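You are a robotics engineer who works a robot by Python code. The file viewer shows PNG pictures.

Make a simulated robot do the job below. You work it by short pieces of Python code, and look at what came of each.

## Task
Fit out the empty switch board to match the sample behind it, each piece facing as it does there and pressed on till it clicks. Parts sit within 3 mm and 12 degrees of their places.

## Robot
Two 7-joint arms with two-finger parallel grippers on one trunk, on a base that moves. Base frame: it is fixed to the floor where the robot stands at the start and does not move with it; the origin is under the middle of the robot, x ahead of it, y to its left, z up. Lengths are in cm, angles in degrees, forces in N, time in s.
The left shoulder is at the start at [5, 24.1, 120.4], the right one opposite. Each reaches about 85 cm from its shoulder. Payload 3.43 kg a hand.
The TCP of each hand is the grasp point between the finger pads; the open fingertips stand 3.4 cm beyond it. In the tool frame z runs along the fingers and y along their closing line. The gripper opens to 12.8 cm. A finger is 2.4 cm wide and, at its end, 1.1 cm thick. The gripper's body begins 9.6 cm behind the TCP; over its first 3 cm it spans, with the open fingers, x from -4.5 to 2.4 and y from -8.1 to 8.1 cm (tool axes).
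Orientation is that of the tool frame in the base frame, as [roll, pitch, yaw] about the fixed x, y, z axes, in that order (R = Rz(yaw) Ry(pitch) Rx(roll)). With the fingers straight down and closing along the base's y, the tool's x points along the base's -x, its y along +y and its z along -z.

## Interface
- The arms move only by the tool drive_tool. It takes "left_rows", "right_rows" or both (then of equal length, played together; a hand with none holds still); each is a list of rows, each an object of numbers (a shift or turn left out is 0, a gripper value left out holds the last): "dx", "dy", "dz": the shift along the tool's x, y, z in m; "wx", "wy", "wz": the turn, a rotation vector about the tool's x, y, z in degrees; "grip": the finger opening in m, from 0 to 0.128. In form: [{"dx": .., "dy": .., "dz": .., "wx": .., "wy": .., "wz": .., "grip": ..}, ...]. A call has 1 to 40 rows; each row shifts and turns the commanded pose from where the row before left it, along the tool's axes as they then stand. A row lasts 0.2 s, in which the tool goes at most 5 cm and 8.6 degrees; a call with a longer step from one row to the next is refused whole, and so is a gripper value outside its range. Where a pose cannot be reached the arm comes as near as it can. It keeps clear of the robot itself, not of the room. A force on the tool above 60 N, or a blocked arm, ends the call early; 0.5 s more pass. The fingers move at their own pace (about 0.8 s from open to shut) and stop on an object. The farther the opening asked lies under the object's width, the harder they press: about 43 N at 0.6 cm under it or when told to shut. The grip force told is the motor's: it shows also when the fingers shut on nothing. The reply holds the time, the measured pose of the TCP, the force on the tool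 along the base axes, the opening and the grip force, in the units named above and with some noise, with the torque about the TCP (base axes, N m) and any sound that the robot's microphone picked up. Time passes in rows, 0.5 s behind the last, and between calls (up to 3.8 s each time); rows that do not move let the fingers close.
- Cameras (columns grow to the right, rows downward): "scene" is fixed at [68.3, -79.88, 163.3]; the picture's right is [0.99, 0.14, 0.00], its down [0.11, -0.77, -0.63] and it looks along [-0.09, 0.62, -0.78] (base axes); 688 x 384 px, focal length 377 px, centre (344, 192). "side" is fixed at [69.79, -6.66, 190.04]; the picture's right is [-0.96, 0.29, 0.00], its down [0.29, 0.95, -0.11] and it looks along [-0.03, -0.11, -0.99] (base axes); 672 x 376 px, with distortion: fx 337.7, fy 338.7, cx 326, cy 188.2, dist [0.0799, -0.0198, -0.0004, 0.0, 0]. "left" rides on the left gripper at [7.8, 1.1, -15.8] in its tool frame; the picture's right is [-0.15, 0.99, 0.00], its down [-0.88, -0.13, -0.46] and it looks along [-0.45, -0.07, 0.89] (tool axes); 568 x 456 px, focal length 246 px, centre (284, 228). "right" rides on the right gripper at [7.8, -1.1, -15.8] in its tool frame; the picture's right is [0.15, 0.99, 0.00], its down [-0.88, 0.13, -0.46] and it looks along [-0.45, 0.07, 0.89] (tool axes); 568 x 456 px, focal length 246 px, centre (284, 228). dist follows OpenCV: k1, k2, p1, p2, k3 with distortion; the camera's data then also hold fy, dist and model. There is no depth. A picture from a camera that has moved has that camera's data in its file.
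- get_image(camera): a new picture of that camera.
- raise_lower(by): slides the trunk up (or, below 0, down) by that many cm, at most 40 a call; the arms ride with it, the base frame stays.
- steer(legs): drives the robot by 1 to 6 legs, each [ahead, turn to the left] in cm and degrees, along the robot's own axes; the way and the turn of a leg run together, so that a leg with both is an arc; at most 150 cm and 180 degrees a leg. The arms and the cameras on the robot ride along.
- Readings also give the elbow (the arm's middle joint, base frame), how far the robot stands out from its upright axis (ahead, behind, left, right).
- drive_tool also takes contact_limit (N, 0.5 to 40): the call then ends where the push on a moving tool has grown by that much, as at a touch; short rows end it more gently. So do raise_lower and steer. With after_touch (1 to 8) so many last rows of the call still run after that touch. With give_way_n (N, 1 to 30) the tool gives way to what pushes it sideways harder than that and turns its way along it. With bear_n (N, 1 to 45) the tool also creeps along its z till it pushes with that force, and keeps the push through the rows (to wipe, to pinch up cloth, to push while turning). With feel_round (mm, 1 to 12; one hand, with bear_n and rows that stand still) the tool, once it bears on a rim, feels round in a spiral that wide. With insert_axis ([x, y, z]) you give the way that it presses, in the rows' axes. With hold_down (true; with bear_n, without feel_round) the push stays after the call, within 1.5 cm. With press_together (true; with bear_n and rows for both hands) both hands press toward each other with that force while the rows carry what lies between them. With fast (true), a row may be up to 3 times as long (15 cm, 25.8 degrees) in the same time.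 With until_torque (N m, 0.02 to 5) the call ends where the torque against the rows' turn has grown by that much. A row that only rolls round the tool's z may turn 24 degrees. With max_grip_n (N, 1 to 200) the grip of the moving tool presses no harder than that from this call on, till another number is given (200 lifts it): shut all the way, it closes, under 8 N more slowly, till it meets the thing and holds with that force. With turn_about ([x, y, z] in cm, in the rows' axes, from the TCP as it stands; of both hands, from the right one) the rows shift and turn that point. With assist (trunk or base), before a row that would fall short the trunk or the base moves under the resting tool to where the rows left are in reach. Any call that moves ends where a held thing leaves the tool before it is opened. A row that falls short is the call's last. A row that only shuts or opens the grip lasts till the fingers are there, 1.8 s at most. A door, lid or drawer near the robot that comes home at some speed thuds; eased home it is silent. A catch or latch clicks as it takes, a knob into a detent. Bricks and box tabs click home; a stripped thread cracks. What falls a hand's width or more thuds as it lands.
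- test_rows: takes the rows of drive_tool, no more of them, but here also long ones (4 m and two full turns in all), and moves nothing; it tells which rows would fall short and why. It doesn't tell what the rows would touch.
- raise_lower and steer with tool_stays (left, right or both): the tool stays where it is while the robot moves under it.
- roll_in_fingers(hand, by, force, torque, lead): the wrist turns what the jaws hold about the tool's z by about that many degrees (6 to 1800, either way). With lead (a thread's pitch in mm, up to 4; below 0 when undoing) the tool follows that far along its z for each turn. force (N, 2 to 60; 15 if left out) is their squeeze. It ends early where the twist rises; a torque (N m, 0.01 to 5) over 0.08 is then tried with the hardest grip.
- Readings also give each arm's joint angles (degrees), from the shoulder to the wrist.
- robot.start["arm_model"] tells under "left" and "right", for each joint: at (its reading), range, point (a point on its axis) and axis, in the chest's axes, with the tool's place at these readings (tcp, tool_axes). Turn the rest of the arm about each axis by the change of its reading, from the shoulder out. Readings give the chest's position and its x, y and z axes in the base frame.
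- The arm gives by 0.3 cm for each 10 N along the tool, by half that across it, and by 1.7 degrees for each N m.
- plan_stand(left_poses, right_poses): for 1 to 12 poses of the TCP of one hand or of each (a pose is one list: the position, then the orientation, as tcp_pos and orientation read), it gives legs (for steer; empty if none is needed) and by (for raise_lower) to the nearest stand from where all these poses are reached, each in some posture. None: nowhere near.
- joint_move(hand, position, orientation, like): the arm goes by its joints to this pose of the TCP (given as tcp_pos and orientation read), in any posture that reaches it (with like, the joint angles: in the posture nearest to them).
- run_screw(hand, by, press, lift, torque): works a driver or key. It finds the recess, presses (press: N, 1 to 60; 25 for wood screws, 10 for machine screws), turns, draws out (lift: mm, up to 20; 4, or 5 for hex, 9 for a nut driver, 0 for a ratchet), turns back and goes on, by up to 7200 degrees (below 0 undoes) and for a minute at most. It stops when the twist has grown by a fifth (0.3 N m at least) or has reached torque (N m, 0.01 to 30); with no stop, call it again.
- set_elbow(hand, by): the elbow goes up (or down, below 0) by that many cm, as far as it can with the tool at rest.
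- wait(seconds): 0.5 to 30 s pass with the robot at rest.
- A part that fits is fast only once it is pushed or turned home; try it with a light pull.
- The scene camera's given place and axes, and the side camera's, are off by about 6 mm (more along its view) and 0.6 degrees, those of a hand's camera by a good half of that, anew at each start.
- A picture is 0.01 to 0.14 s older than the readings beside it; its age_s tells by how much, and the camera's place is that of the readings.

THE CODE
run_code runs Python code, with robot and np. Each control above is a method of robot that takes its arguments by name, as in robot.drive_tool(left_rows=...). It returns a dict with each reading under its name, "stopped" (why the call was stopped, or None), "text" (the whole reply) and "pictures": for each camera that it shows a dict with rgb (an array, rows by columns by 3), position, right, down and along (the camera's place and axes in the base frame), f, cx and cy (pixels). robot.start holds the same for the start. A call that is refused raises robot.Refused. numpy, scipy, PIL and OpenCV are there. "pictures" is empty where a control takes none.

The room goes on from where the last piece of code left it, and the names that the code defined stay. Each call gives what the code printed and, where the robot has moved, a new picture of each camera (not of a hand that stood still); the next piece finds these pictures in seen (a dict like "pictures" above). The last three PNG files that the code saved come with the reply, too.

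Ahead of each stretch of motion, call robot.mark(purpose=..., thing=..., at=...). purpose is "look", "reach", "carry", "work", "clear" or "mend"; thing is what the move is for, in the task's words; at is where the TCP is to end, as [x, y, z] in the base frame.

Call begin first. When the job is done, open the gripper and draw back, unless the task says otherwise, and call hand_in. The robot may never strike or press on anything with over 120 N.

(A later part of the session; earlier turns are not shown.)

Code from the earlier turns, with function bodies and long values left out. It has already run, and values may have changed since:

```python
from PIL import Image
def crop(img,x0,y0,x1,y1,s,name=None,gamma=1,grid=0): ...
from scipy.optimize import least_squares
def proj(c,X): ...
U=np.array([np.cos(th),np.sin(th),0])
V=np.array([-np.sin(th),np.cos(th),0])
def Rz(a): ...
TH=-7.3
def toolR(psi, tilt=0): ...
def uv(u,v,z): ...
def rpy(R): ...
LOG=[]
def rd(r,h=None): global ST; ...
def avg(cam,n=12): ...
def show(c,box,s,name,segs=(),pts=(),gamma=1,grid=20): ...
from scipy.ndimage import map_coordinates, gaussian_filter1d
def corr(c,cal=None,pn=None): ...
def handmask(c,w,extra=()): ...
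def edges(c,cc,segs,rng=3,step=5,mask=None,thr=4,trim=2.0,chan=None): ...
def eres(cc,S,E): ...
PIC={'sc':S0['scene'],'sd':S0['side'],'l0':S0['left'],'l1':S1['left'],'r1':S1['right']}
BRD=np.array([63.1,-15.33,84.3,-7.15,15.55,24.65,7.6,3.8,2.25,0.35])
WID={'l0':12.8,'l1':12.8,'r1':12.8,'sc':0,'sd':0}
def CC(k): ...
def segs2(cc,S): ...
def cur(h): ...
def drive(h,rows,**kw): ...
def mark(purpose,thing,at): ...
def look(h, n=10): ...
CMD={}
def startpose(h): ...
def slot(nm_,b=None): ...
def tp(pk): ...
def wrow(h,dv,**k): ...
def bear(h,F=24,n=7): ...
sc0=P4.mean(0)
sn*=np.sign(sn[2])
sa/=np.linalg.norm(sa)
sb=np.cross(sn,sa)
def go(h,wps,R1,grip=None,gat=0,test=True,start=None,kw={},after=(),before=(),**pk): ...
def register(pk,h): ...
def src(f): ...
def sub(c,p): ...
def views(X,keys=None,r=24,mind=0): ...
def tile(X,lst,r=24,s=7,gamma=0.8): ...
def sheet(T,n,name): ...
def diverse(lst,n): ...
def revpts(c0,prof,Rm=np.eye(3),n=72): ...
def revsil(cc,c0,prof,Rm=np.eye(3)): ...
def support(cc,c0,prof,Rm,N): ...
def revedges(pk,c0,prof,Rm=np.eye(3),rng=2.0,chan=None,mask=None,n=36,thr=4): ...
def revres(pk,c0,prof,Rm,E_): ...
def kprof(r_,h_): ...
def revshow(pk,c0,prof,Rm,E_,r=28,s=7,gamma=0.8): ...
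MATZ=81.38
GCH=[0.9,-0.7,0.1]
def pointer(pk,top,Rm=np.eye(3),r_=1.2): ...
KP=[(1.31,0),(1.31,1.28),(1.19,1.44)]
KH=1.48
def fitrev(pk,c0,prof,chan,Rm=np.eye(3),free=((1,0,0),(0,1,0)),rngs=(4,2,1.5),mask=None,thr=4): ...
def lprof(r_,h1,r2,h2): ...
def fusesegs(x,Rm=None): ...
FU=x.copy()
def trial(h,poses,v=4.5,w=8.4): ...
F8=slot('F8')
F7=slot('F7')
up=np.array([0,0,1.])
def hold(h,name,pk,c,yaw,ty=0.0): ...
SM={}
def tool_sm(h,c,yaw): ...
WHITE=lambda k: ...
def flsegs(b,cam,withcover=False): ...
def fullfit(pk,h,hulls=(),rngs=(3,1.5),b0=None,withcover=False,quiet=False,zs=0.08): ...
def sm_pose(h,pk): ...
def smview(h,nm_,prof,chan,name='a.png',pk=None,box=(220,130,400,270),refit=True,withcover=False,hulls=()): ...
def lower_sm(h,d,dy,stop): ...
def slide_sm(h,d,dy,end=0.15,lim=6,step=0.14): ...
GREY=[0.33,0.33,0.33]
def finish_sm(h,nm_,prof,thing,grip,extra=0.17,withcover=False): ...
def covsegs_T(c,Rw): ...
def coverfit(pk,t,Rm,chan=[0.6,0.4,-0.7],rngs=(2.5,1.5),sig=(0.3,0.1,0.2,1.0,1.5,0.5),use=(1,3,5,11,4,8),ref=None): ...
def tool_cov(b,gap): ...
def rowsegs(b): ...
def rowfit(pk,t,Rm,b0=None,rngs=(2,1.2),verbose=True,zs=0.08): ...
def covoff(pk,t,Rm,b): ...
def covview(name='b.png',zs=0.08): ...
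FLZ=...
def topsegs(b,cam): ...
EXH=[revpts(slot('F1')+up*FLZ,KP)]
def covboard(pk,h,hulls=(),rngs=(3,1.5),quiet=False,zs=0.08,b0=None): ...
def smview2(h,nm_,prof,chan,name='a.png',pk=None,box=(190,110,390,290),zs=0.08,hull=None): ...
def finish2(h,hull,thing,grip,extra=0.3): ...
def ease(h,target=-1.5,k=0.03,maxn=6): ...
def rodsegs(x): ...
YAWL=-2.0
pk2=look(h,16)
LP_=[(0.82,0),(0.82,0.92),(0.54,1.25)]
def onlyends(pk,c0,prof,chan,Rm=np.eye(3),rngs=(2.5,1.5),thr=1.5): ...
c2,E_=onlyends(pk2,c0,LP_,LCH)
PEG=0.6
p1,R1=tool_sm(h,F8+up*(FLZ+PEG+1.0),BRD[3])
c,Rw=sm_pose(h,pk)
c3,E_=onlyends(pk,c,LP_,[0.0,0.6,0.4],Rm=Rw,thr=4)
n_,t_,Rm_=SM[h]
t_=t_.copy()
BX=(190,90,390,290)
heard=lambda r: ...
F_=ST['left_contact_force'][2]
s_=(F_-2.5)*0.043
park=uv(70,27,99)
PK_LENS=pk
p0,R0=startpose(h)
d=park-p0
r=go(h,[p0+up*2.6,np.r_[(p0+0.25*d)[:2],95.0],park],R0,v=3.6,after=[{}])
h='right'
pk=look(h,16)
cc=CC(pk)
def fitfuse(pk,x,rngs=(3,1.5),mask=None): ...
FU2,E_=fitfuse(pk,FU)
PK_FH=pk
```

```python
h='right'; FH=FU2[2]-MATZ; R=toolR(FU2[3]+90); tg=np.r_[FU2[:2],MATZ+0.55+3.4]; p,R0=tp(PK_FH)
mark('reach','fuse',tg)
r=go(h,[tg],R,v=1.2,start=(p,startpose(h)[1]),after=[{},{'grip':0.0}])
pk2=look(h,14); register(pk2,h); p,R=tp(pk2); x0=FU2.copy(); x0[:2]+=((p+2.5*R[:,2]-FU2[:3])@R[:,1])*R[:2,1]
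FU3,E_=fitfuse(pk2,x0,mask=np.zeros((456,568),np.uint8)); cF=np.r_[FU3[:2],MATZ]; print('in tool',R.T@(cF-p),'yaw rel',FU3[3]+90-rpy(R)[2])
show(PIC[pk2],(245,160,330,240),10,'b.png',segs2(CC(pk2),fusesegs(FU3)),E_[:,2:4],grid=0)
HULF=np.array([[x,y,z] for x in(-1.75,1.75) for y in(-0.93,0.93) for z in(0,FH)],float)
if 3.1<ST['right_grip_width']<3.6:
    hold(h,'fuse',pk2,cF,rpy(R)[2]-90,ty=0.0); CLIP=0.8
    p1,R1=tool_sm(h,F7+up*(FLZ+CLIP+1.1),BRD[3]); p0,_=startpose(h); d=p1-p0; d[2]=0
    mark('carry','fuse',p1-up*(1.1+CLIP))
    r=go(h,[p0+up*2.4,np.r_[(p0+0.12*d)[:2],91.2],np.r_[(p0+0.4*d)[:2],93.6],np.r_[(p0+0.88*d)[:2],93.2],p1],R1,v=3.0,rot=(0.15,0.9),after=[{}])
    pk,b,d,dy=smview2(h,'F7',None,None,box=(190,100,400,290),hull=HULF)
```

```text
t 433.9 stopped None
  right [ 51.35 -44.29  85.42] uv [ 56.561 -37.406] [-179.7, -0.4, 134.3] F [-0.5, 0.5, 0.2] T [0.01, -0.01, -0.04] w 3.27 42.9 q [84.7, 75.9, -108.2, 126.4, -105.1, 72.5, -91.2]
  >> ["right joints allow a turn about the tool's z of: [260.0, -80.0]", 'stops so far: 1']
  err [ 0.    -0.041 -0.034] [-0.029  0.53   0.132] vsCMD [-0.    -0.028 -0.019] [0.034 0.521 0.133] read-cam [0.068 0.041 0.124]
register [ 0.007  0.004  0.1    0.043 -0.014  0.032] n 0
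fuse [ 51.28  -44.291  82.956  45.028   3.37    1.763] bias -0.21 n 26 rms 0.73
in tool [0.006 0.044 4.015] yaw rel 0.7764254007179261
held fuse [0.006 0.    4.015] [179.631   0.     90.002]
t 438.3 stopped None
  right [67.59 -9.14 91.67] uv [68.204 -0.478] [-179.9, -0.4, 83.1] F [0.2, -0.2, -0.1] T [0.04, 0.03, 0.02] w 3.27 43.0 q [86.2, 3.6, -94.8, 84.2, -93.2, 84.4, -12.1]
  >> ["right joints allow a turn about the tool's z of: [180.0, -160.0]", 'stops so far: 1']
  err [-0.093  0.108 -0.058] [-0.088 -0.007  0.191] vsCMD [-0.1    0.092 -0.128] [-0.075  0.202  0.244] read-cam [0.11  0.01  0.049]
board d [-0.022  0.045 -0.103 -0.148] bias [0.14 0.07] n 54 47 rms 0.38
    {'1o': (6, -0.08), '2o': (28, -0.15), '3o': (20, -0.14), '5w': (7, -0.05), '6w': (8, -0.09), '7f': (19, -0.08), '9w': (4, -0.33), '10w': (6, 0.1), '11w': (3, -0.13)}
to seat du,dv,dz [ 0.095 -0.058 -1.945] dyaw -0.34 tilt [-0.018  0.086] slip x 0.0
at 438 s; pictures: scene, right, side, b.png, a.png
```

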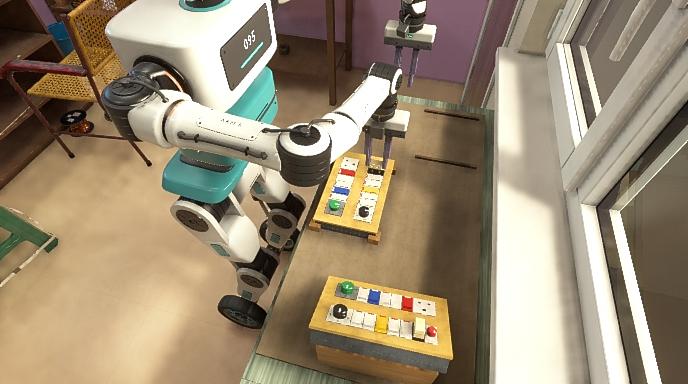

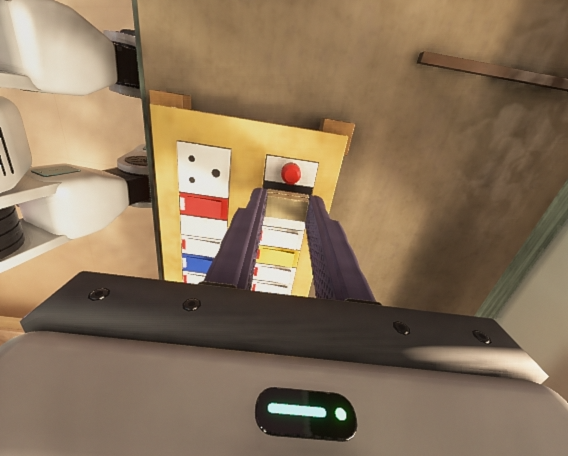

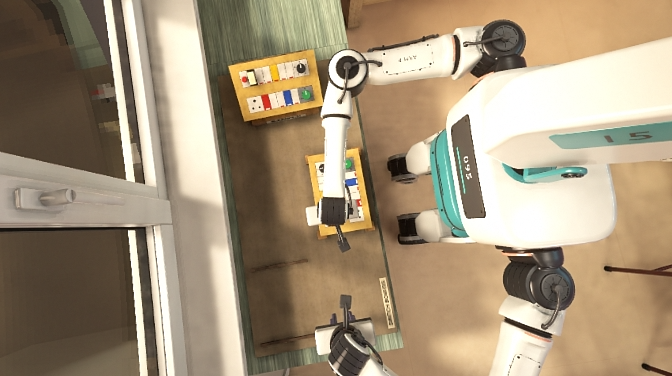

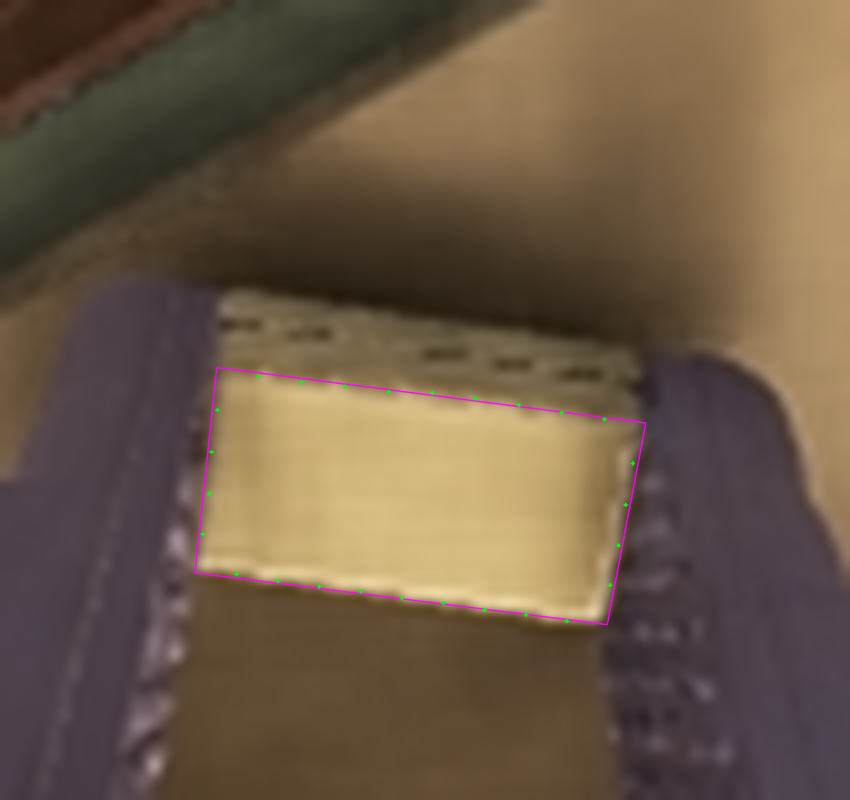

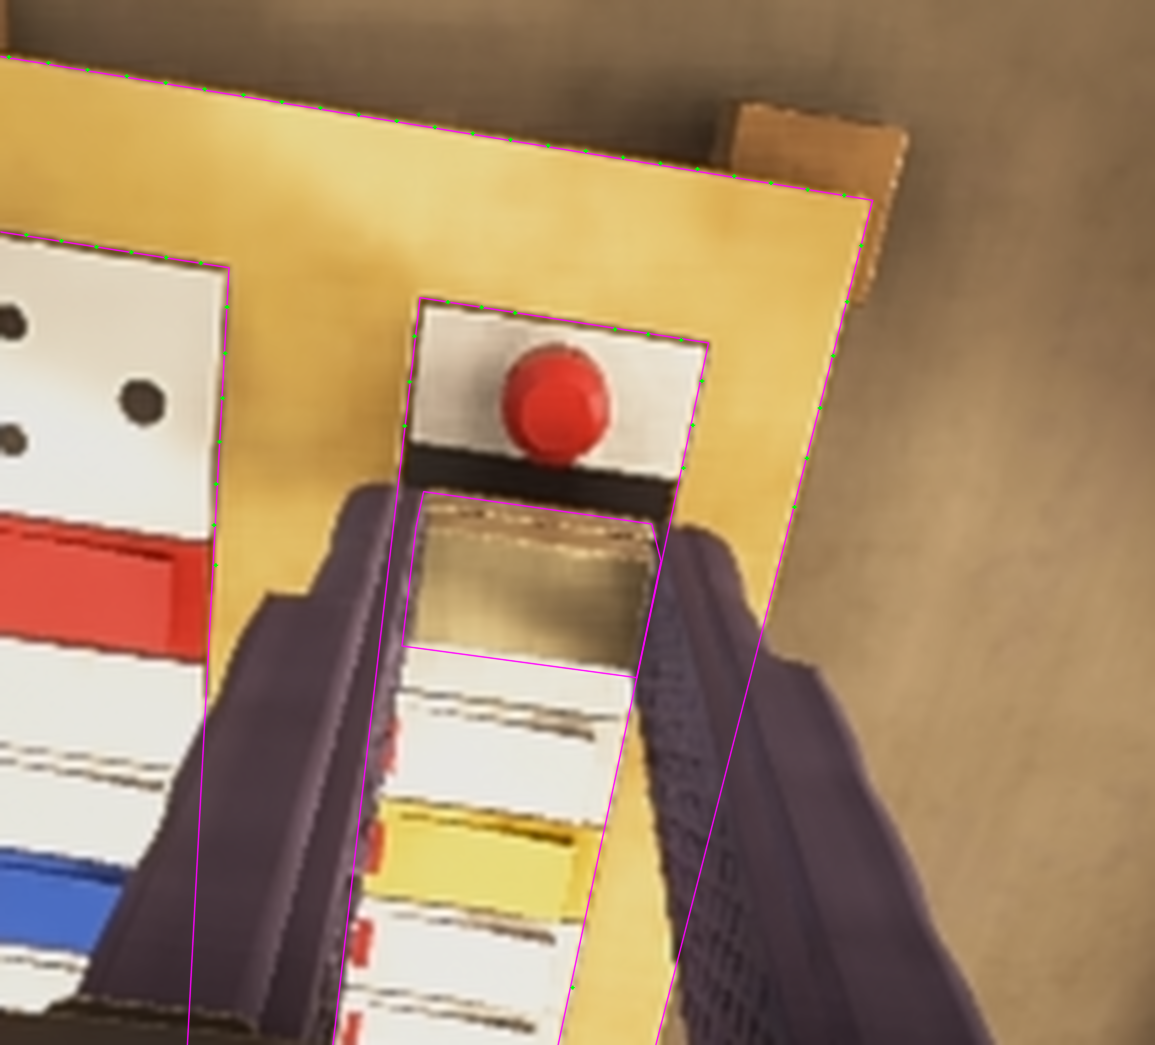

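```python
n_,t_,Rm_=SM[h]; t_=t_.copy(); t_[1]=0.02; SM[h]=(n_,t_,Rm_); BX=(190,100,400,290)
pk,b,d,dy=smview2(h,'F7',None,None,pk=pk,box=BX,hull=HULF)
mark('work','fuse',cur(h)[0]+d)
lower_sm(h,d,dy*0.5,CLIP+0.22)
pk,b,d,dy=smview2(h,'F7',None,None,'b.png',box=BX,hull=HULF)
if np.hypot(d[0],d[1])<0.2:
    r=slide_sm(h,d,0,end=0.14,step=0.13)
    pk,b,d,dy=smview2(h,'F7',None,None,box=BX,hull=HULF)
    if d[2]>-0.33:
        r=bear(h,22,n=7); print('HEARD',heard(r)); pk,b,d,dy=smview2(h,'F7',None,None,box=BX,hull=HULF)
```

```text
board d [-0.022  0.045 -0.103 -0.148] bias [0.14 0.07] n 54 47 rms 0.38
    {'1o': (6, -0.08), '2o': (28, -0.15), '3o': (20, -0.14), '5w': (7, -0.05), '6w': (8, -0.09), '7f': (19, -0.08), '9w': (4, -0.33), '10w': (6, 0.1), '11w': (3, -0.13)}
to seat du,dv,dz [ 0.075 -0.058 -1.945] dyaw -0.34 tilt [-0.018  0.086] slip x 0.0
t 439.1 stopped None
  right [67.66 -9.21 90.77] uv [68.282 -0.538] [-180.0, -0.2, 82.6] F [0.1, -0.2, -0.7] T [-0.01, 0.02, -0.02] w 3.27 42.7 q [85.3, 3.4, -95.4, 83.6, -93.9, 83.6, -11.8]
  >> ["right joints allow a turn about the tool's z of: [180.0, -160.0]", 'stops so far: 1']
board d [ 0.08   0.061 -0.056 -0.16 ] bias [0.15 0.01] n 54 44 rms 0.38
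    {'1o': (6, -0.16), '2o': (29, -0.16), '3o': (19, -0.12), '5w': (7, 0.12), '6w': (8, -0.05), '7f': (18, -0.05), '9w': (2, -0.35), '10w': (7, 0.19), '11w': (2, -0.21)}
to seat du,dv,dz [-0.004 -0.111 -1.05 ] dyaw 0.14 tilt [-0.058  0.088] slip x 0.0
t 441.1 stopped None
  right [67.47 -9.27 89.96] uv [68.101 -0.622] [-179.9, -0.3, 82.6] F [0.3, 0.3, -0.3] T [0.0, 0.01, -0.03] w 3.27 43.3 q [84.5, 3.5, -96.1, 83.4, -94.7, 82.8, -12.0]
  >> ["right joints allow a turn about the tool's z of: [180.0, -160.0]", 'stops so far: 1']
board d [ 0.009 -0.106  0.009 -0.13 ] bias [0.18 0.03] n 55 42 rms 0.46
    {'1o': (6, -0.18), '2o': (30, -0.19), '3o': (19, -0.17), '5w': (7, 0.05), '6w': (9, -0.04), '7f': (18, -0.07), '9w': (2, -0.43), '10w': (4, 0.18), '11w': (2, -0.11)}
to seat du,dv,dz [-0.045  0.043 -0.132] dyaw 0.18 tilt [0.061 0.081] slip x 0.0
t 442.7 stopped None
  right [67.66 -9.41 89.72] uv [68.307 -0.737] [179.7, 0.0, 82.5] F [-3.5, -2.7, 21.2] T [-0.16, 0.08, 0.02] w 3.26 43.5 q [84.3, 3.3, -96.2, 83.1, -94.9, 82.8, -12.0]
  >> ["right joints allow a turn about the tool's z of: [200.0, -160.0]", 'heard: snap', 'stops so far: 1']
HEARD ['heard: snap']
board d [-0.128  0.014 -0.157 -0.186] bias [0.12 0.01] n 56 45 rms 0.42
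    {'1o': (6, -0.07), '2o': (31, -0.13), '3o': (19, -0.11), '5w': (7, 0.03), '6w': (9, -0.04), '7f': (18, -0.03), '9w': (2, -0.39), '10w': (7, 0.16), '11w': (2, -0.12)}
to seat du,dv,dz [-0.022  0.07   0.014] dyaw 0.16 tilt [-0.092  0.202] slip x 0.0
at 443 s; pictures: scene, right, side, b.png, a.png
```

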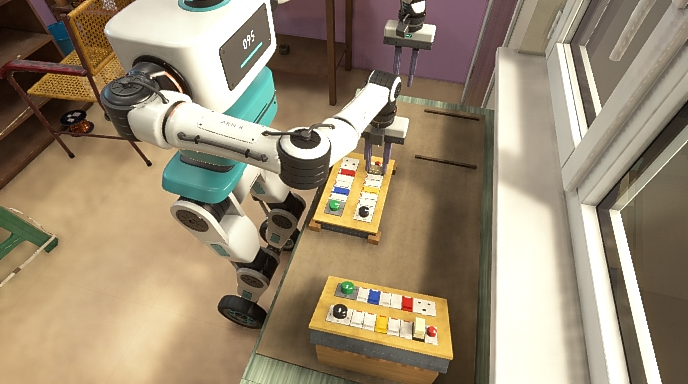

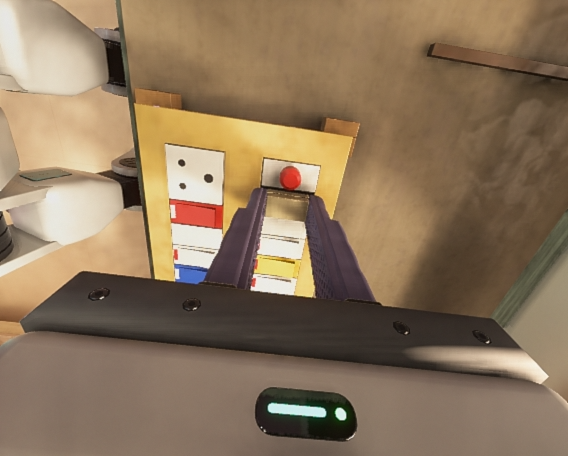

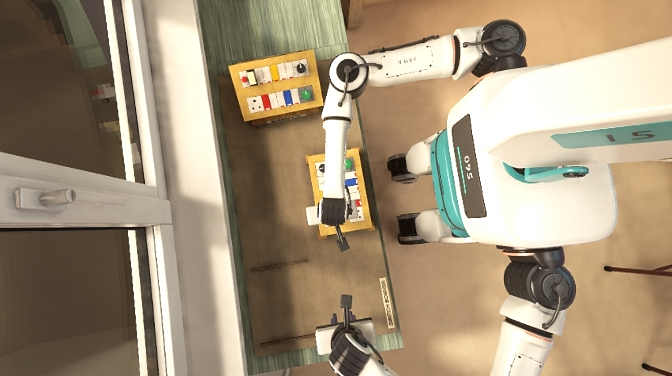

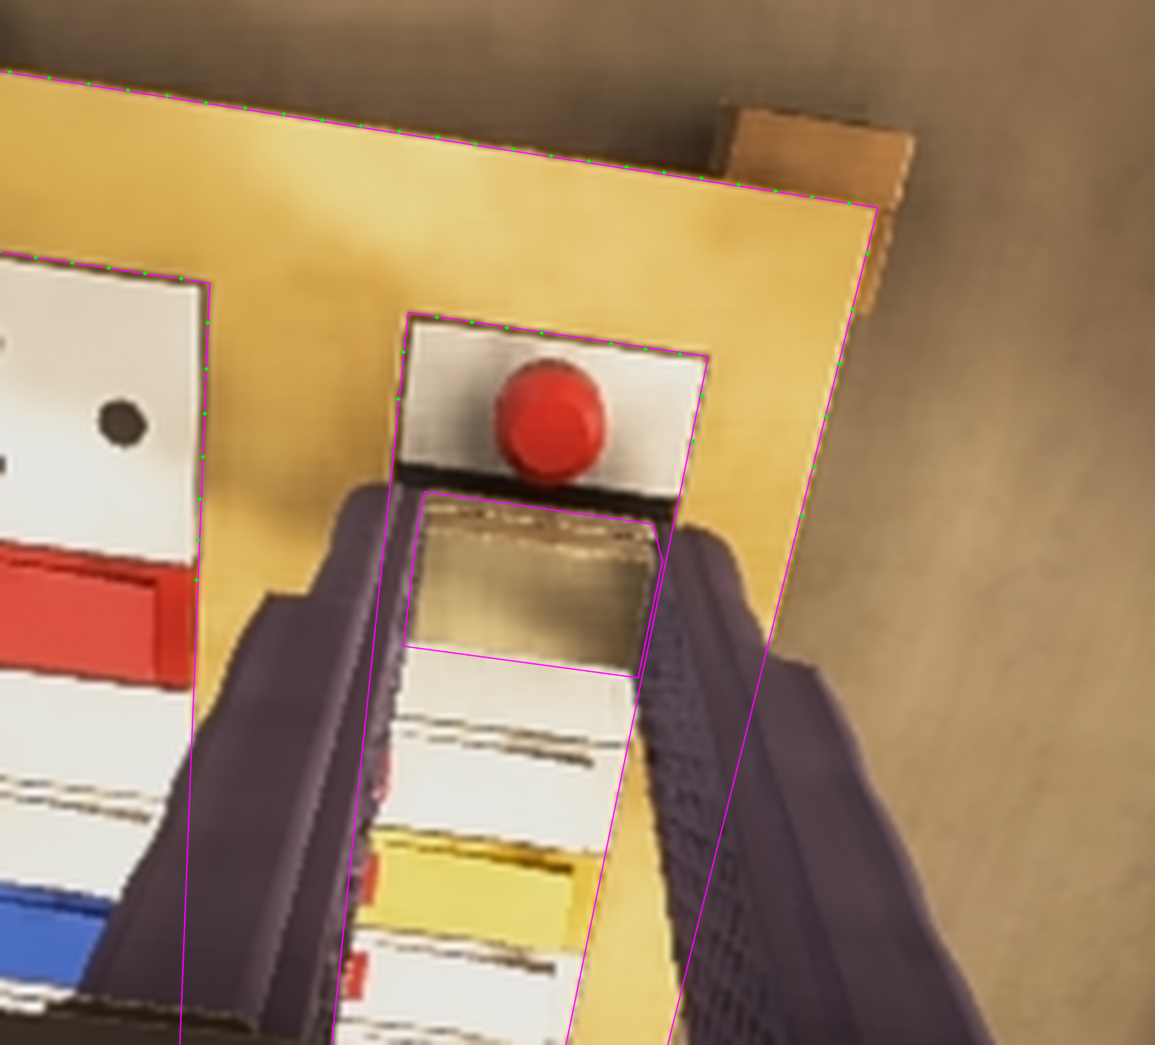

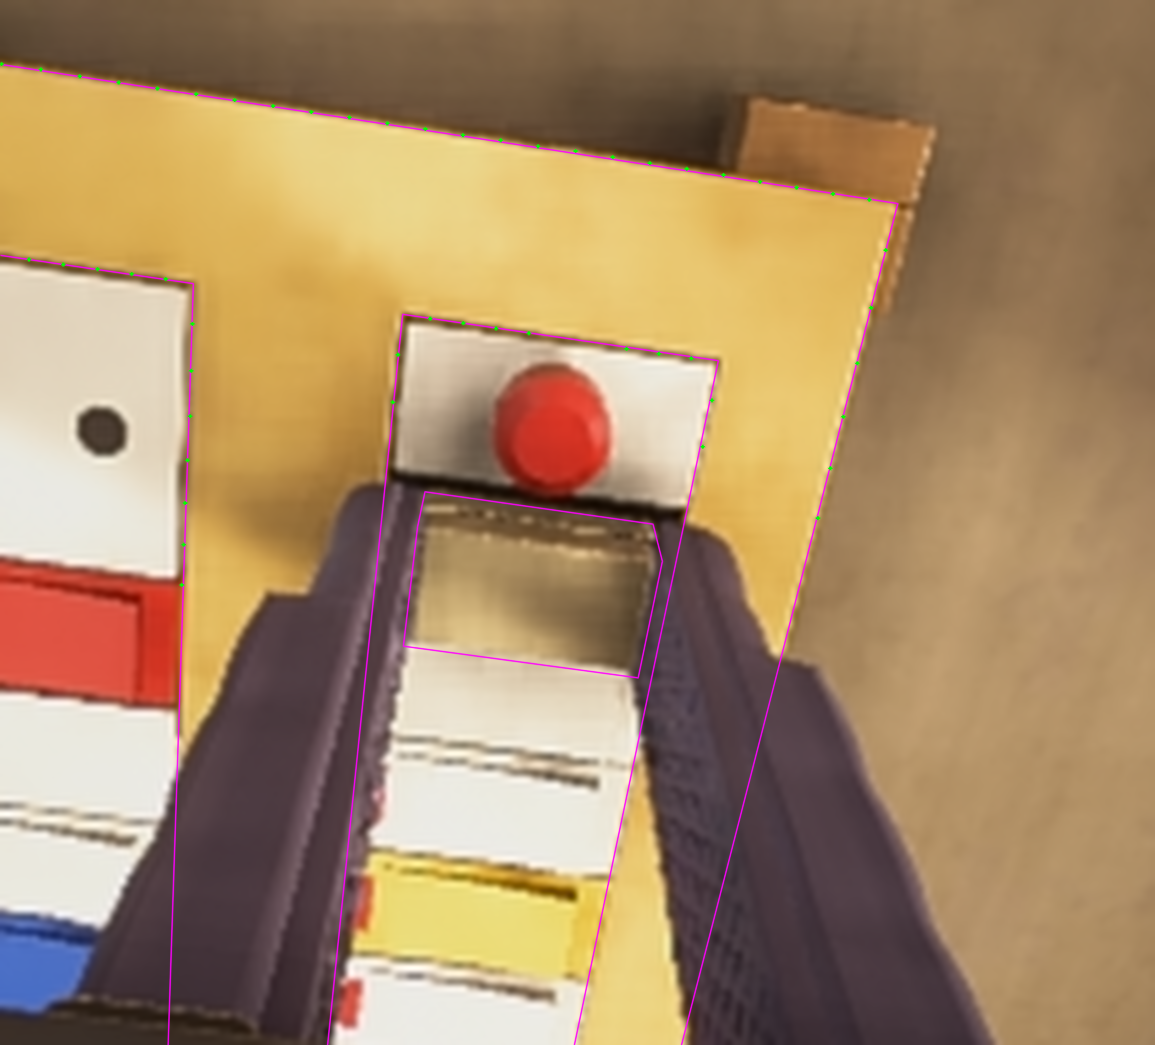

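```python
F_=ST['right_contact_force'][2]; s_=(F_-2.5)*0.042
r=drive(h,[wrow(h,[0,0,s_/2])]*2+[{},{}]); print(heard(r),r['right_mean force']); CMD[h]=cur(h)
SM.pop(h); park=uv(66,-26,101); mark('clear','fuse',park)
r=drive(h,[{'grip':0.05}]); print(heard(r)); CMD[h]=cur(h)
PK_FUSE=look(h,14)
p0,R0=startpose(h); d=park-p0; d[2]=0
r=go(h,[p0+up*3.0,np.r_[(p0+0.25*d)[:2],96.5],park],R0,v=3.6,after=[{}]); print(heard(r))
show(PIC[PK_FUSE],(170,110,390,290),5,'c.png',grid=0)
sc_=avg('scene',24); sd_=avg('side',24)
crop(sc_['rgb'],295,140,465,370,6,'a.png')
crop(sd_['rgb'],220,40,390,250,6,'b.png')
```

```text
t 443.6 stopped None
  right [67.66 -9.41 89.72] uv [68.307 -0.737] [179.8, 0.0, 82.5] F [-0.3, -1.2, 6.0] T [-0.1, 0.01, -0.03] w 3.26 43.3 q [84.4, 3.4, -96.2, 83.4, -94.9, 82.7, -11.9]
  >> ["right joints allow a turn about the tool's z of: [180.0, -160.0]", 'stops so far: 1']
[] [-0.85, -0.8, 6.23]
t 444.8 stopped None
  right [67.69 -9.42 89.7 ] uv [68.338 -0.743] [179.8, -0.1, 82.5] F [-0.4, -0.5, 0.1] T [-0.01, 0.0, -0.01] w 4.96 0.0 q [84.4, 3.5, -96.2, 83.5, -94.9, 82.7, -11.9]
  >> ["right joints allow a turn about the tool's z of: [180.0, -160.0]", 'stops so far: 1']
[]
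t 447.8 stopped None
  right [ 62.35 -34.08 100.89] uv [ 66.175 -25.881] [179.8, -0.1, 82.5] F [-0.7, 0.4, 0.9] T [-0.02, -0.03, 0.02] w 4.96 0.0 q [93.8, 49.2, -87.1, 112.6, -85.5, 94.2, -28.8]
  >> ["right joints allow a turn about the tool's z of: [200.0, -140.0]", 'stops so far: 1']
  err [-0.033  0.015 -0.288] [ 0.    -0.053  0.084] vsCMD [-0.034  0.017 -0.29 ] [ 0.    -0.053  0.084] read-cam [0.222 0.081 0.178]
[]
at 448 s; pictures: scene, right, side, c.png, a.png, b.png
```

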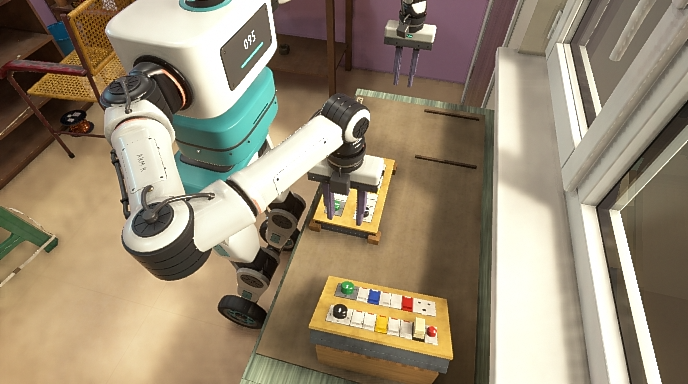

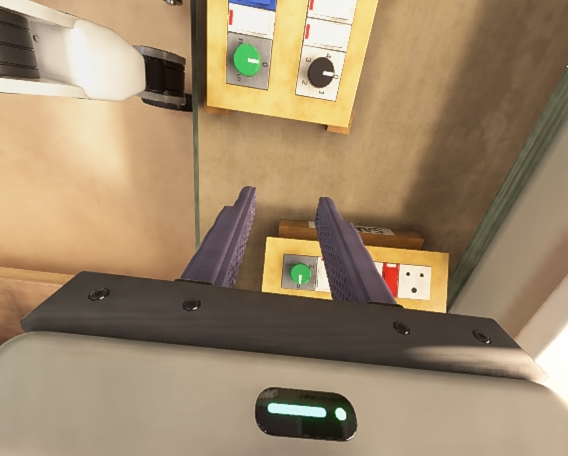

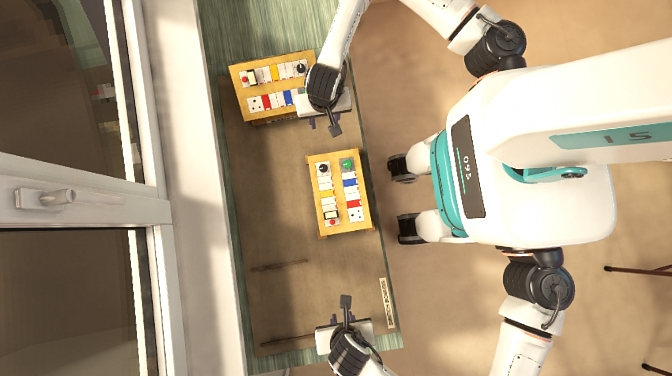

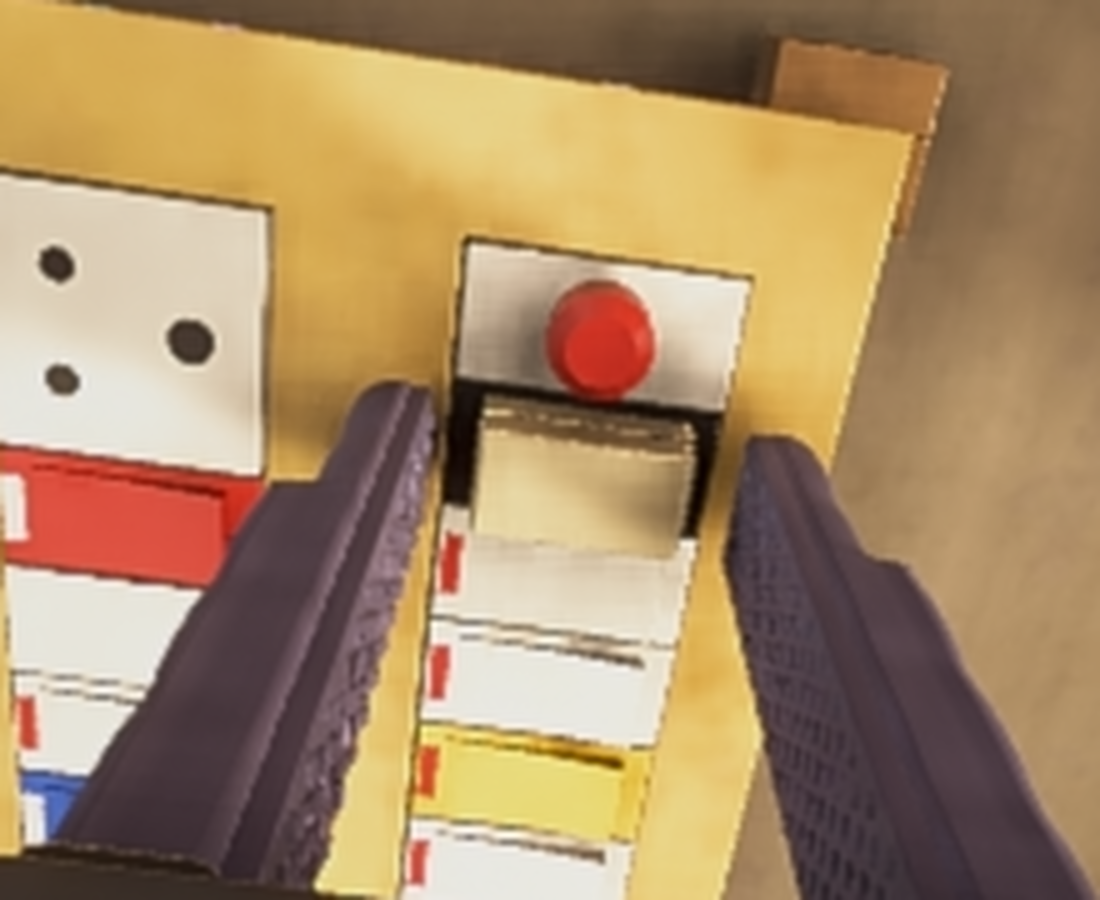

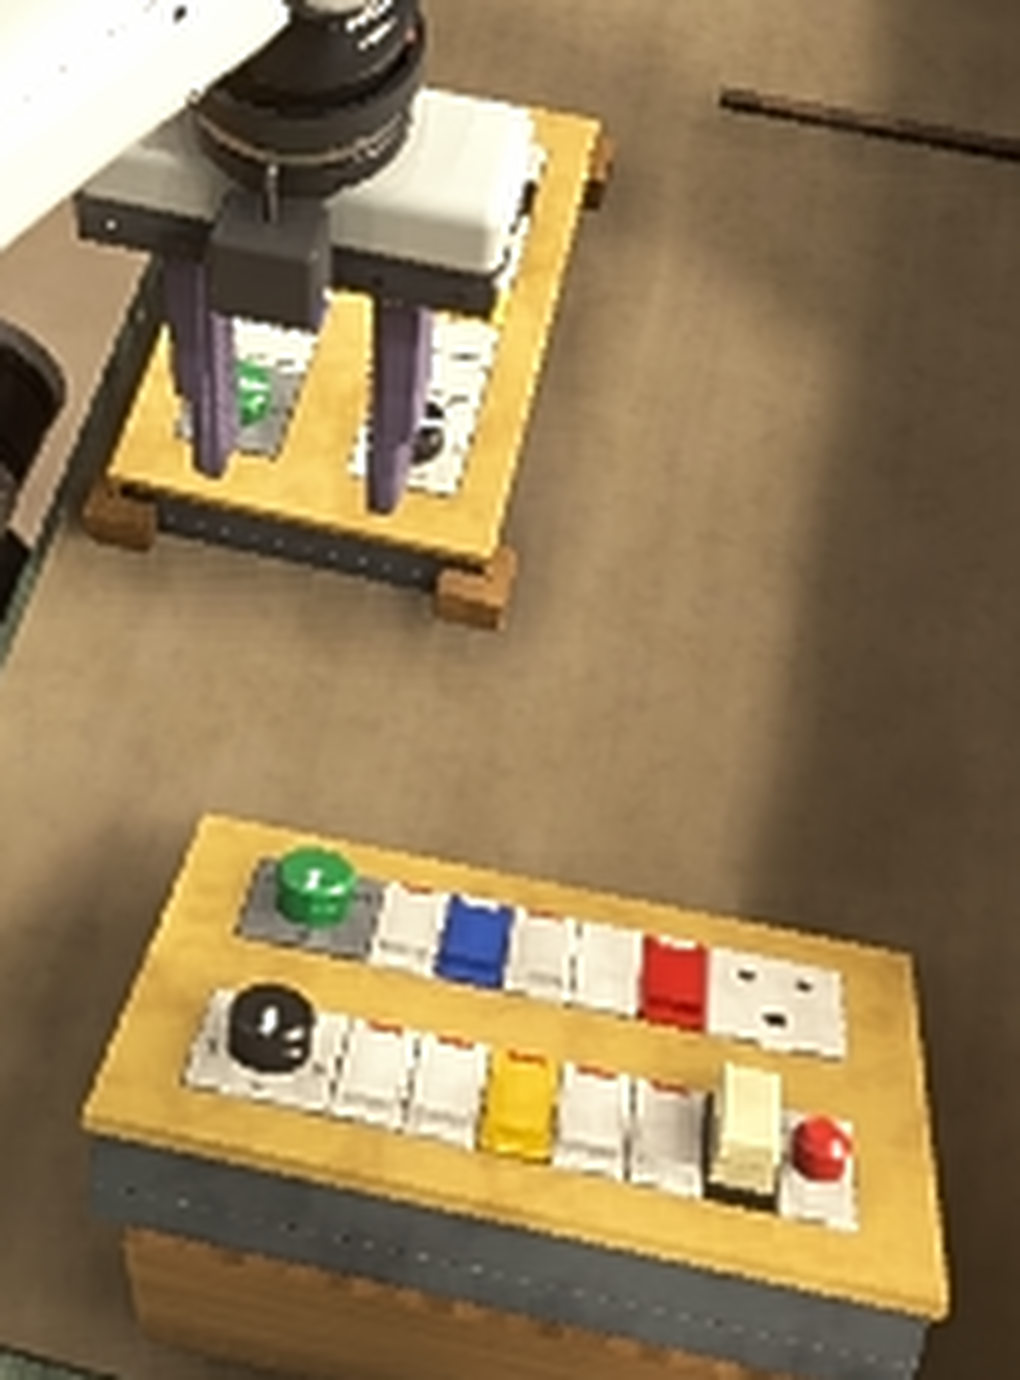

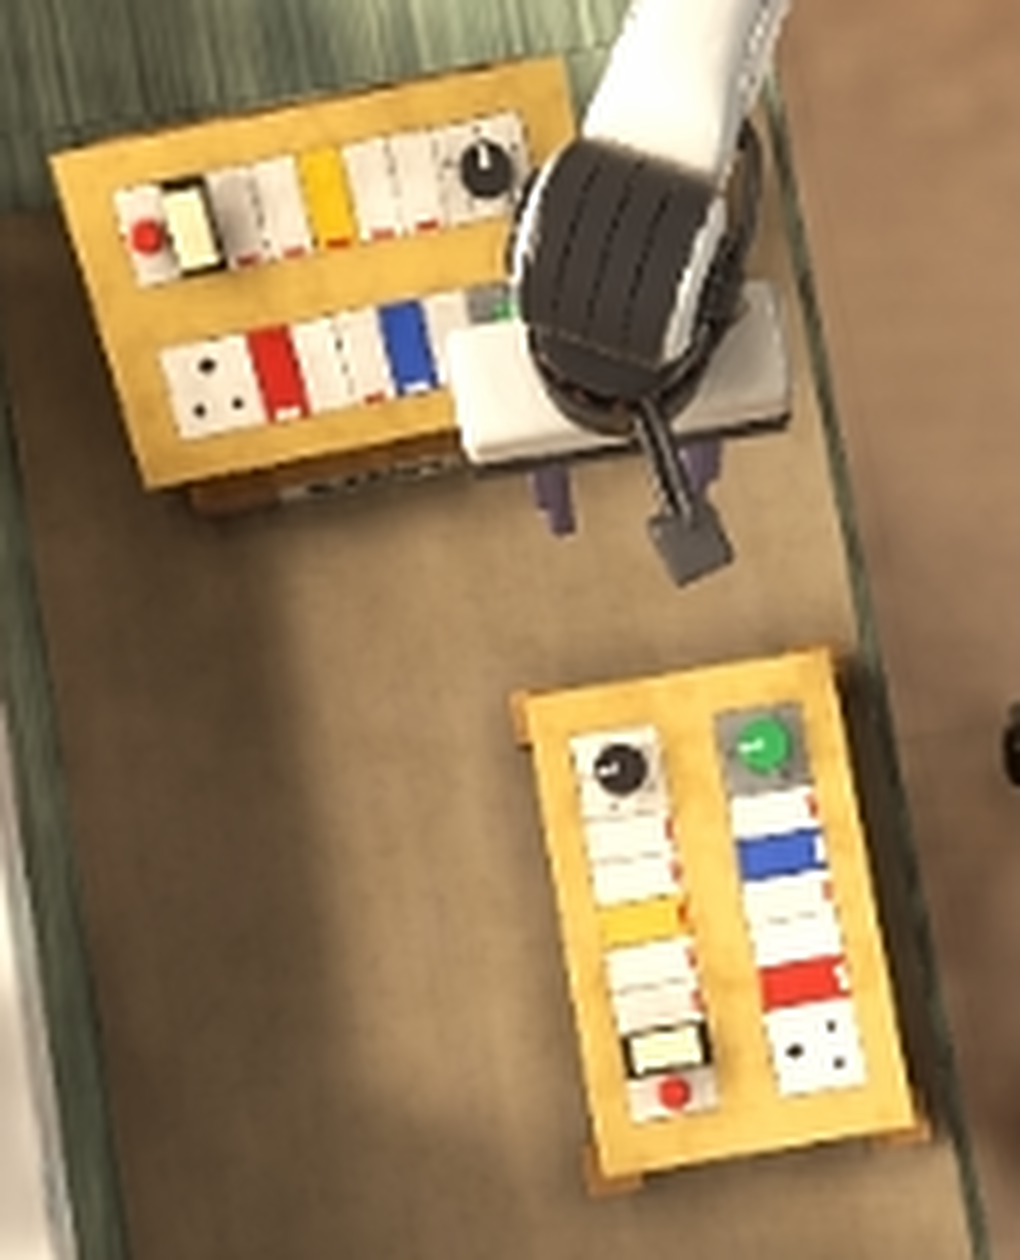

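```python
def rectify(c,o,ea,eb,s=36):
    A_,B_=np.meshgrid(np.arange(-13.2,13.2,1/s),np.arange(-8.7,8.7,1/s)); q=proj(corr(c),o+A_[...,None]*ea+B_[...,None]*eb)
    return np.clip(np.stack([map_coordinates(c['rgb'][...,ch],[q[...,1],q[...,0]],order=3) for ch in range(3)],-1),0,255).astype(np.uint8)
Tb=Rz(BRD[3])
im1=rectify(sc_,sc0+0.2*sn,sa,-sb); im2=rectify(sd_,BRD[:3]+up*0.85,Tb[:,1],Tb[:,0])
Image.fromarray(np.vstack([im1,im2])).save('a.png')
pk=look('right',16); b,E_=covboard(pk,'right')
for nm_,ch_ in (('N1',GCH),('F1',GREY)):
    s0=slot(nm_,b)+up*FLZ; c_,E0=fitrev(pk,s0,KP,ch_,rngs=(2,1.5)); print(nm_,'off mm',np.round(10*np.array([(c_-s0)@U,(c_-s0)@V]),1),'pointer vs board',round(pointer(pk,c_+up*KH)[1]-b[3],1))
crop(PIC[pk]['rgb'],195,0,390,140,6,'b.png')
b,E_=covboard(PK_FUSE,'right',[HULF@Rz(BRD[3]).T+F7+up*FLZ]); s0=slot('F8',b)+up*FLZ; c_,E0=fitrev(PK_FUSE,s0,LP_,[0,0.6,0.4],rngs=(2,1.5)); print('lens off mm',np.round(10*np.array([(c_-s0)@U,(c_-s0)@V]),1))
s0=slot('F7',b)+up*(FLZ+FH); x_,E0=fitfuse(PK_FUSE,np.r_[s0,b[3],FU[4:]],mask=np.zeros((456,568),np.uint8),rngs=(2,1.5)) if False else (None,None)
print([(l_['t'],x) for l_ in LOG for x in l_['text'].split('\n') if x.startswith('heard') and l_['t']>320])
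print(ST['left_grip_width'],ST['right_grip_width'],ST['left_tcp_pos'],ST['right_tcp_pos'])
```

```text
board d [-0.132 -0.074 -0.176 -0.081] bias [ 0.1 -0. ] n 63 85 rms 0.27
    {'0o': (19, -0.09), '1o': (24, -0.08), '3o': (20, -0.13), '4w': (6, 0.01), '5w': (18, 0.03), '7w': (16, 0.14), '8w': (6, -0.07), '9w': (20, -0.06), '11w': (19, -0.04)}
rev fit [ 57.98  -22.846  85.589] bias 0.11 n 36 rms 0.7
N1 off mm [-0.4  0. ] pointer vs board -0.2
rev fit [ 65.554 -23.809  85.589] bias -0.02 n 36 rms 0.65
F1 off mm [-0.4  0.1] pointer vs board 0.5
board d [-0.116  0.008 -0.144 -0.142] bias [0.16 0.09] n 56 44 rms 0.47
    {'1o': (6, -0.04), '2o': (31, -0.16), '3o': (19, -0.17), '5w': (5, -0.1), '6w': (9, -0.08), '7f': (15, -0.05), '9w': (5, -0.41), '10w': (7, 0.09), '11w': (3, -0.17)}
rev fit [67.749 -7.006 85.62 ] bias 0.04 n 32 rms 0.57
lens off mm [-0.1 -0.1]
[(326.0, 'heard: snap'), (342.9, 'heard: snap'), (362.2, 'heard: snap'), (379.7, 'heard: snap'), (380.6, 'heard: pop'), (385.9, 'heard: snap'), (390.9, 'heard: pop'), (406.3, 'heard: snap'), (427.4, 'heard: snap'), (442.7, 'heard: snap')]
2.98 4.96 [72.78, 17.89, 98.86] [62.35, -34.08, 100.89]
at 448 s; pictures: a.png, b.png
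```

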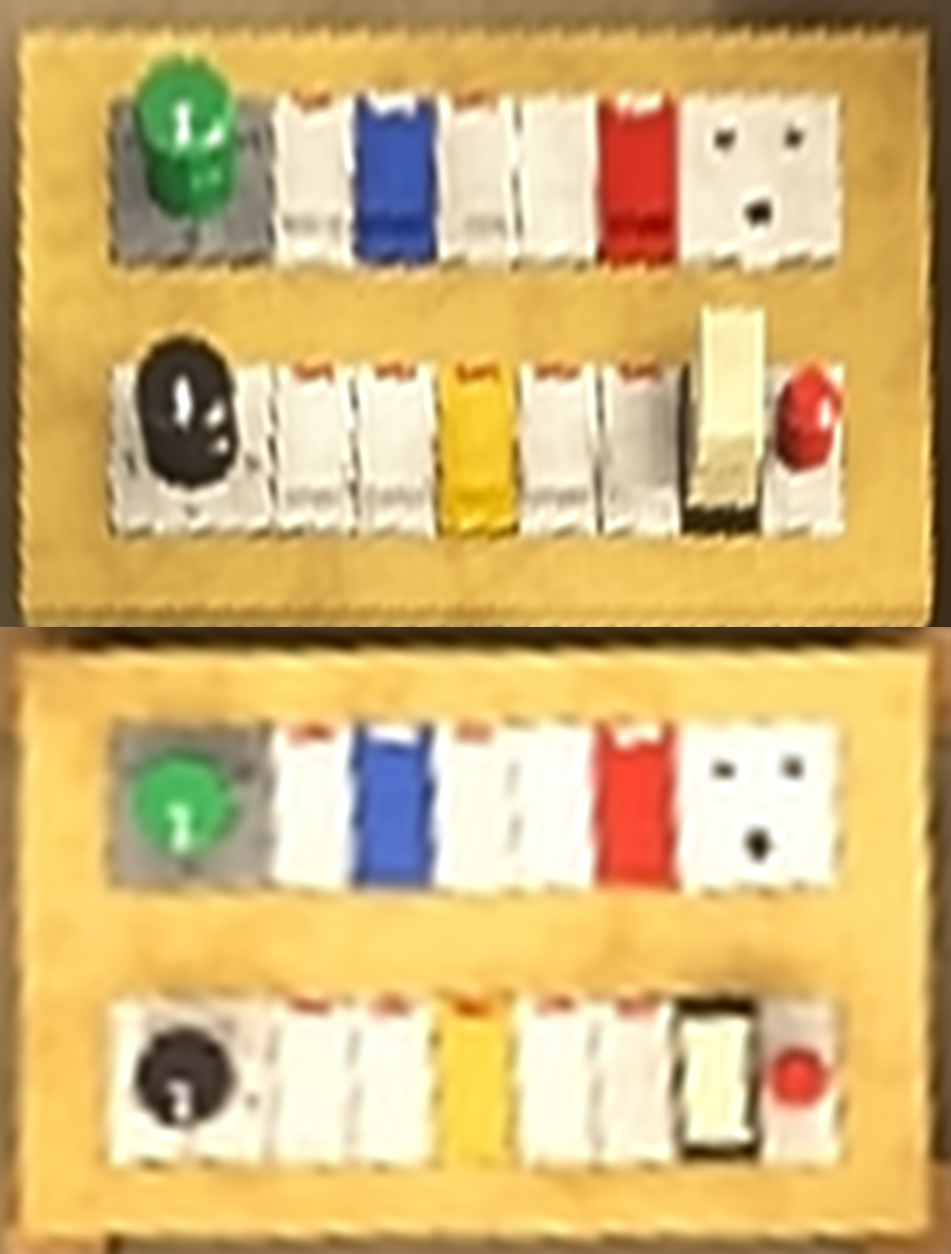

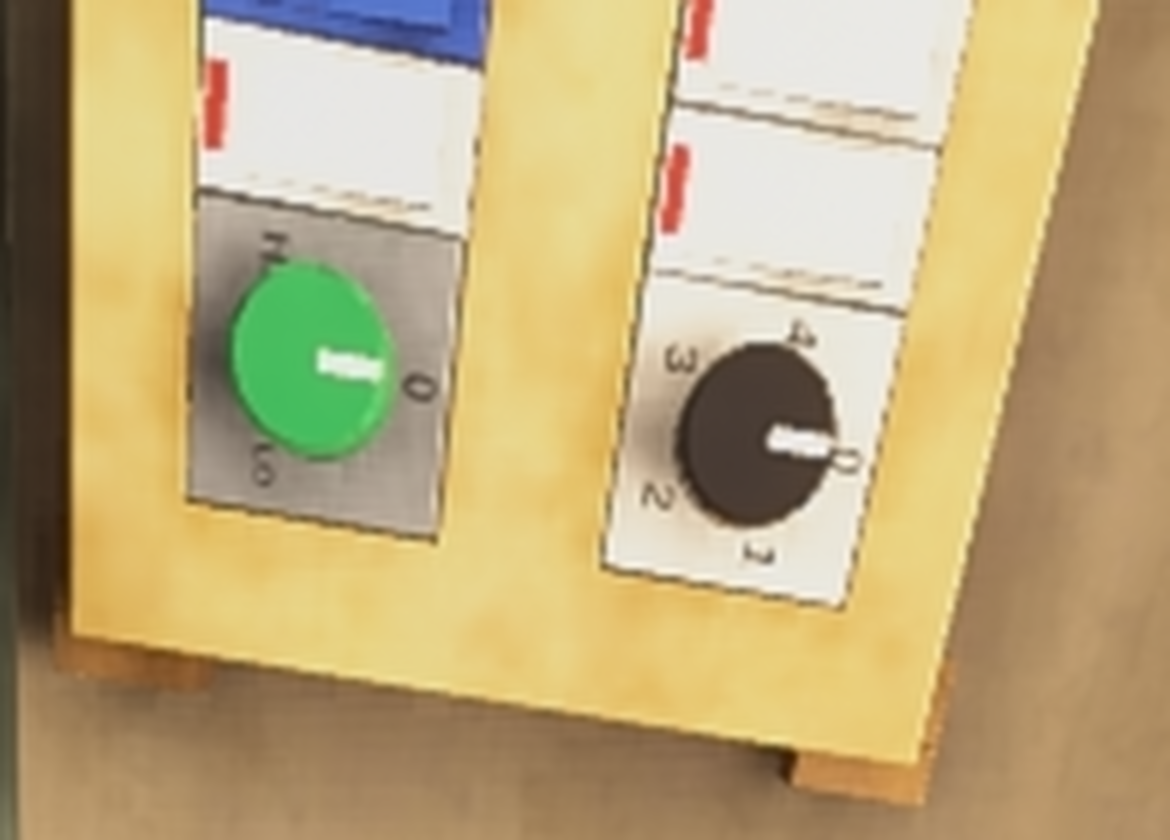

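Request:
hand_in()

```text
Handed in.
```

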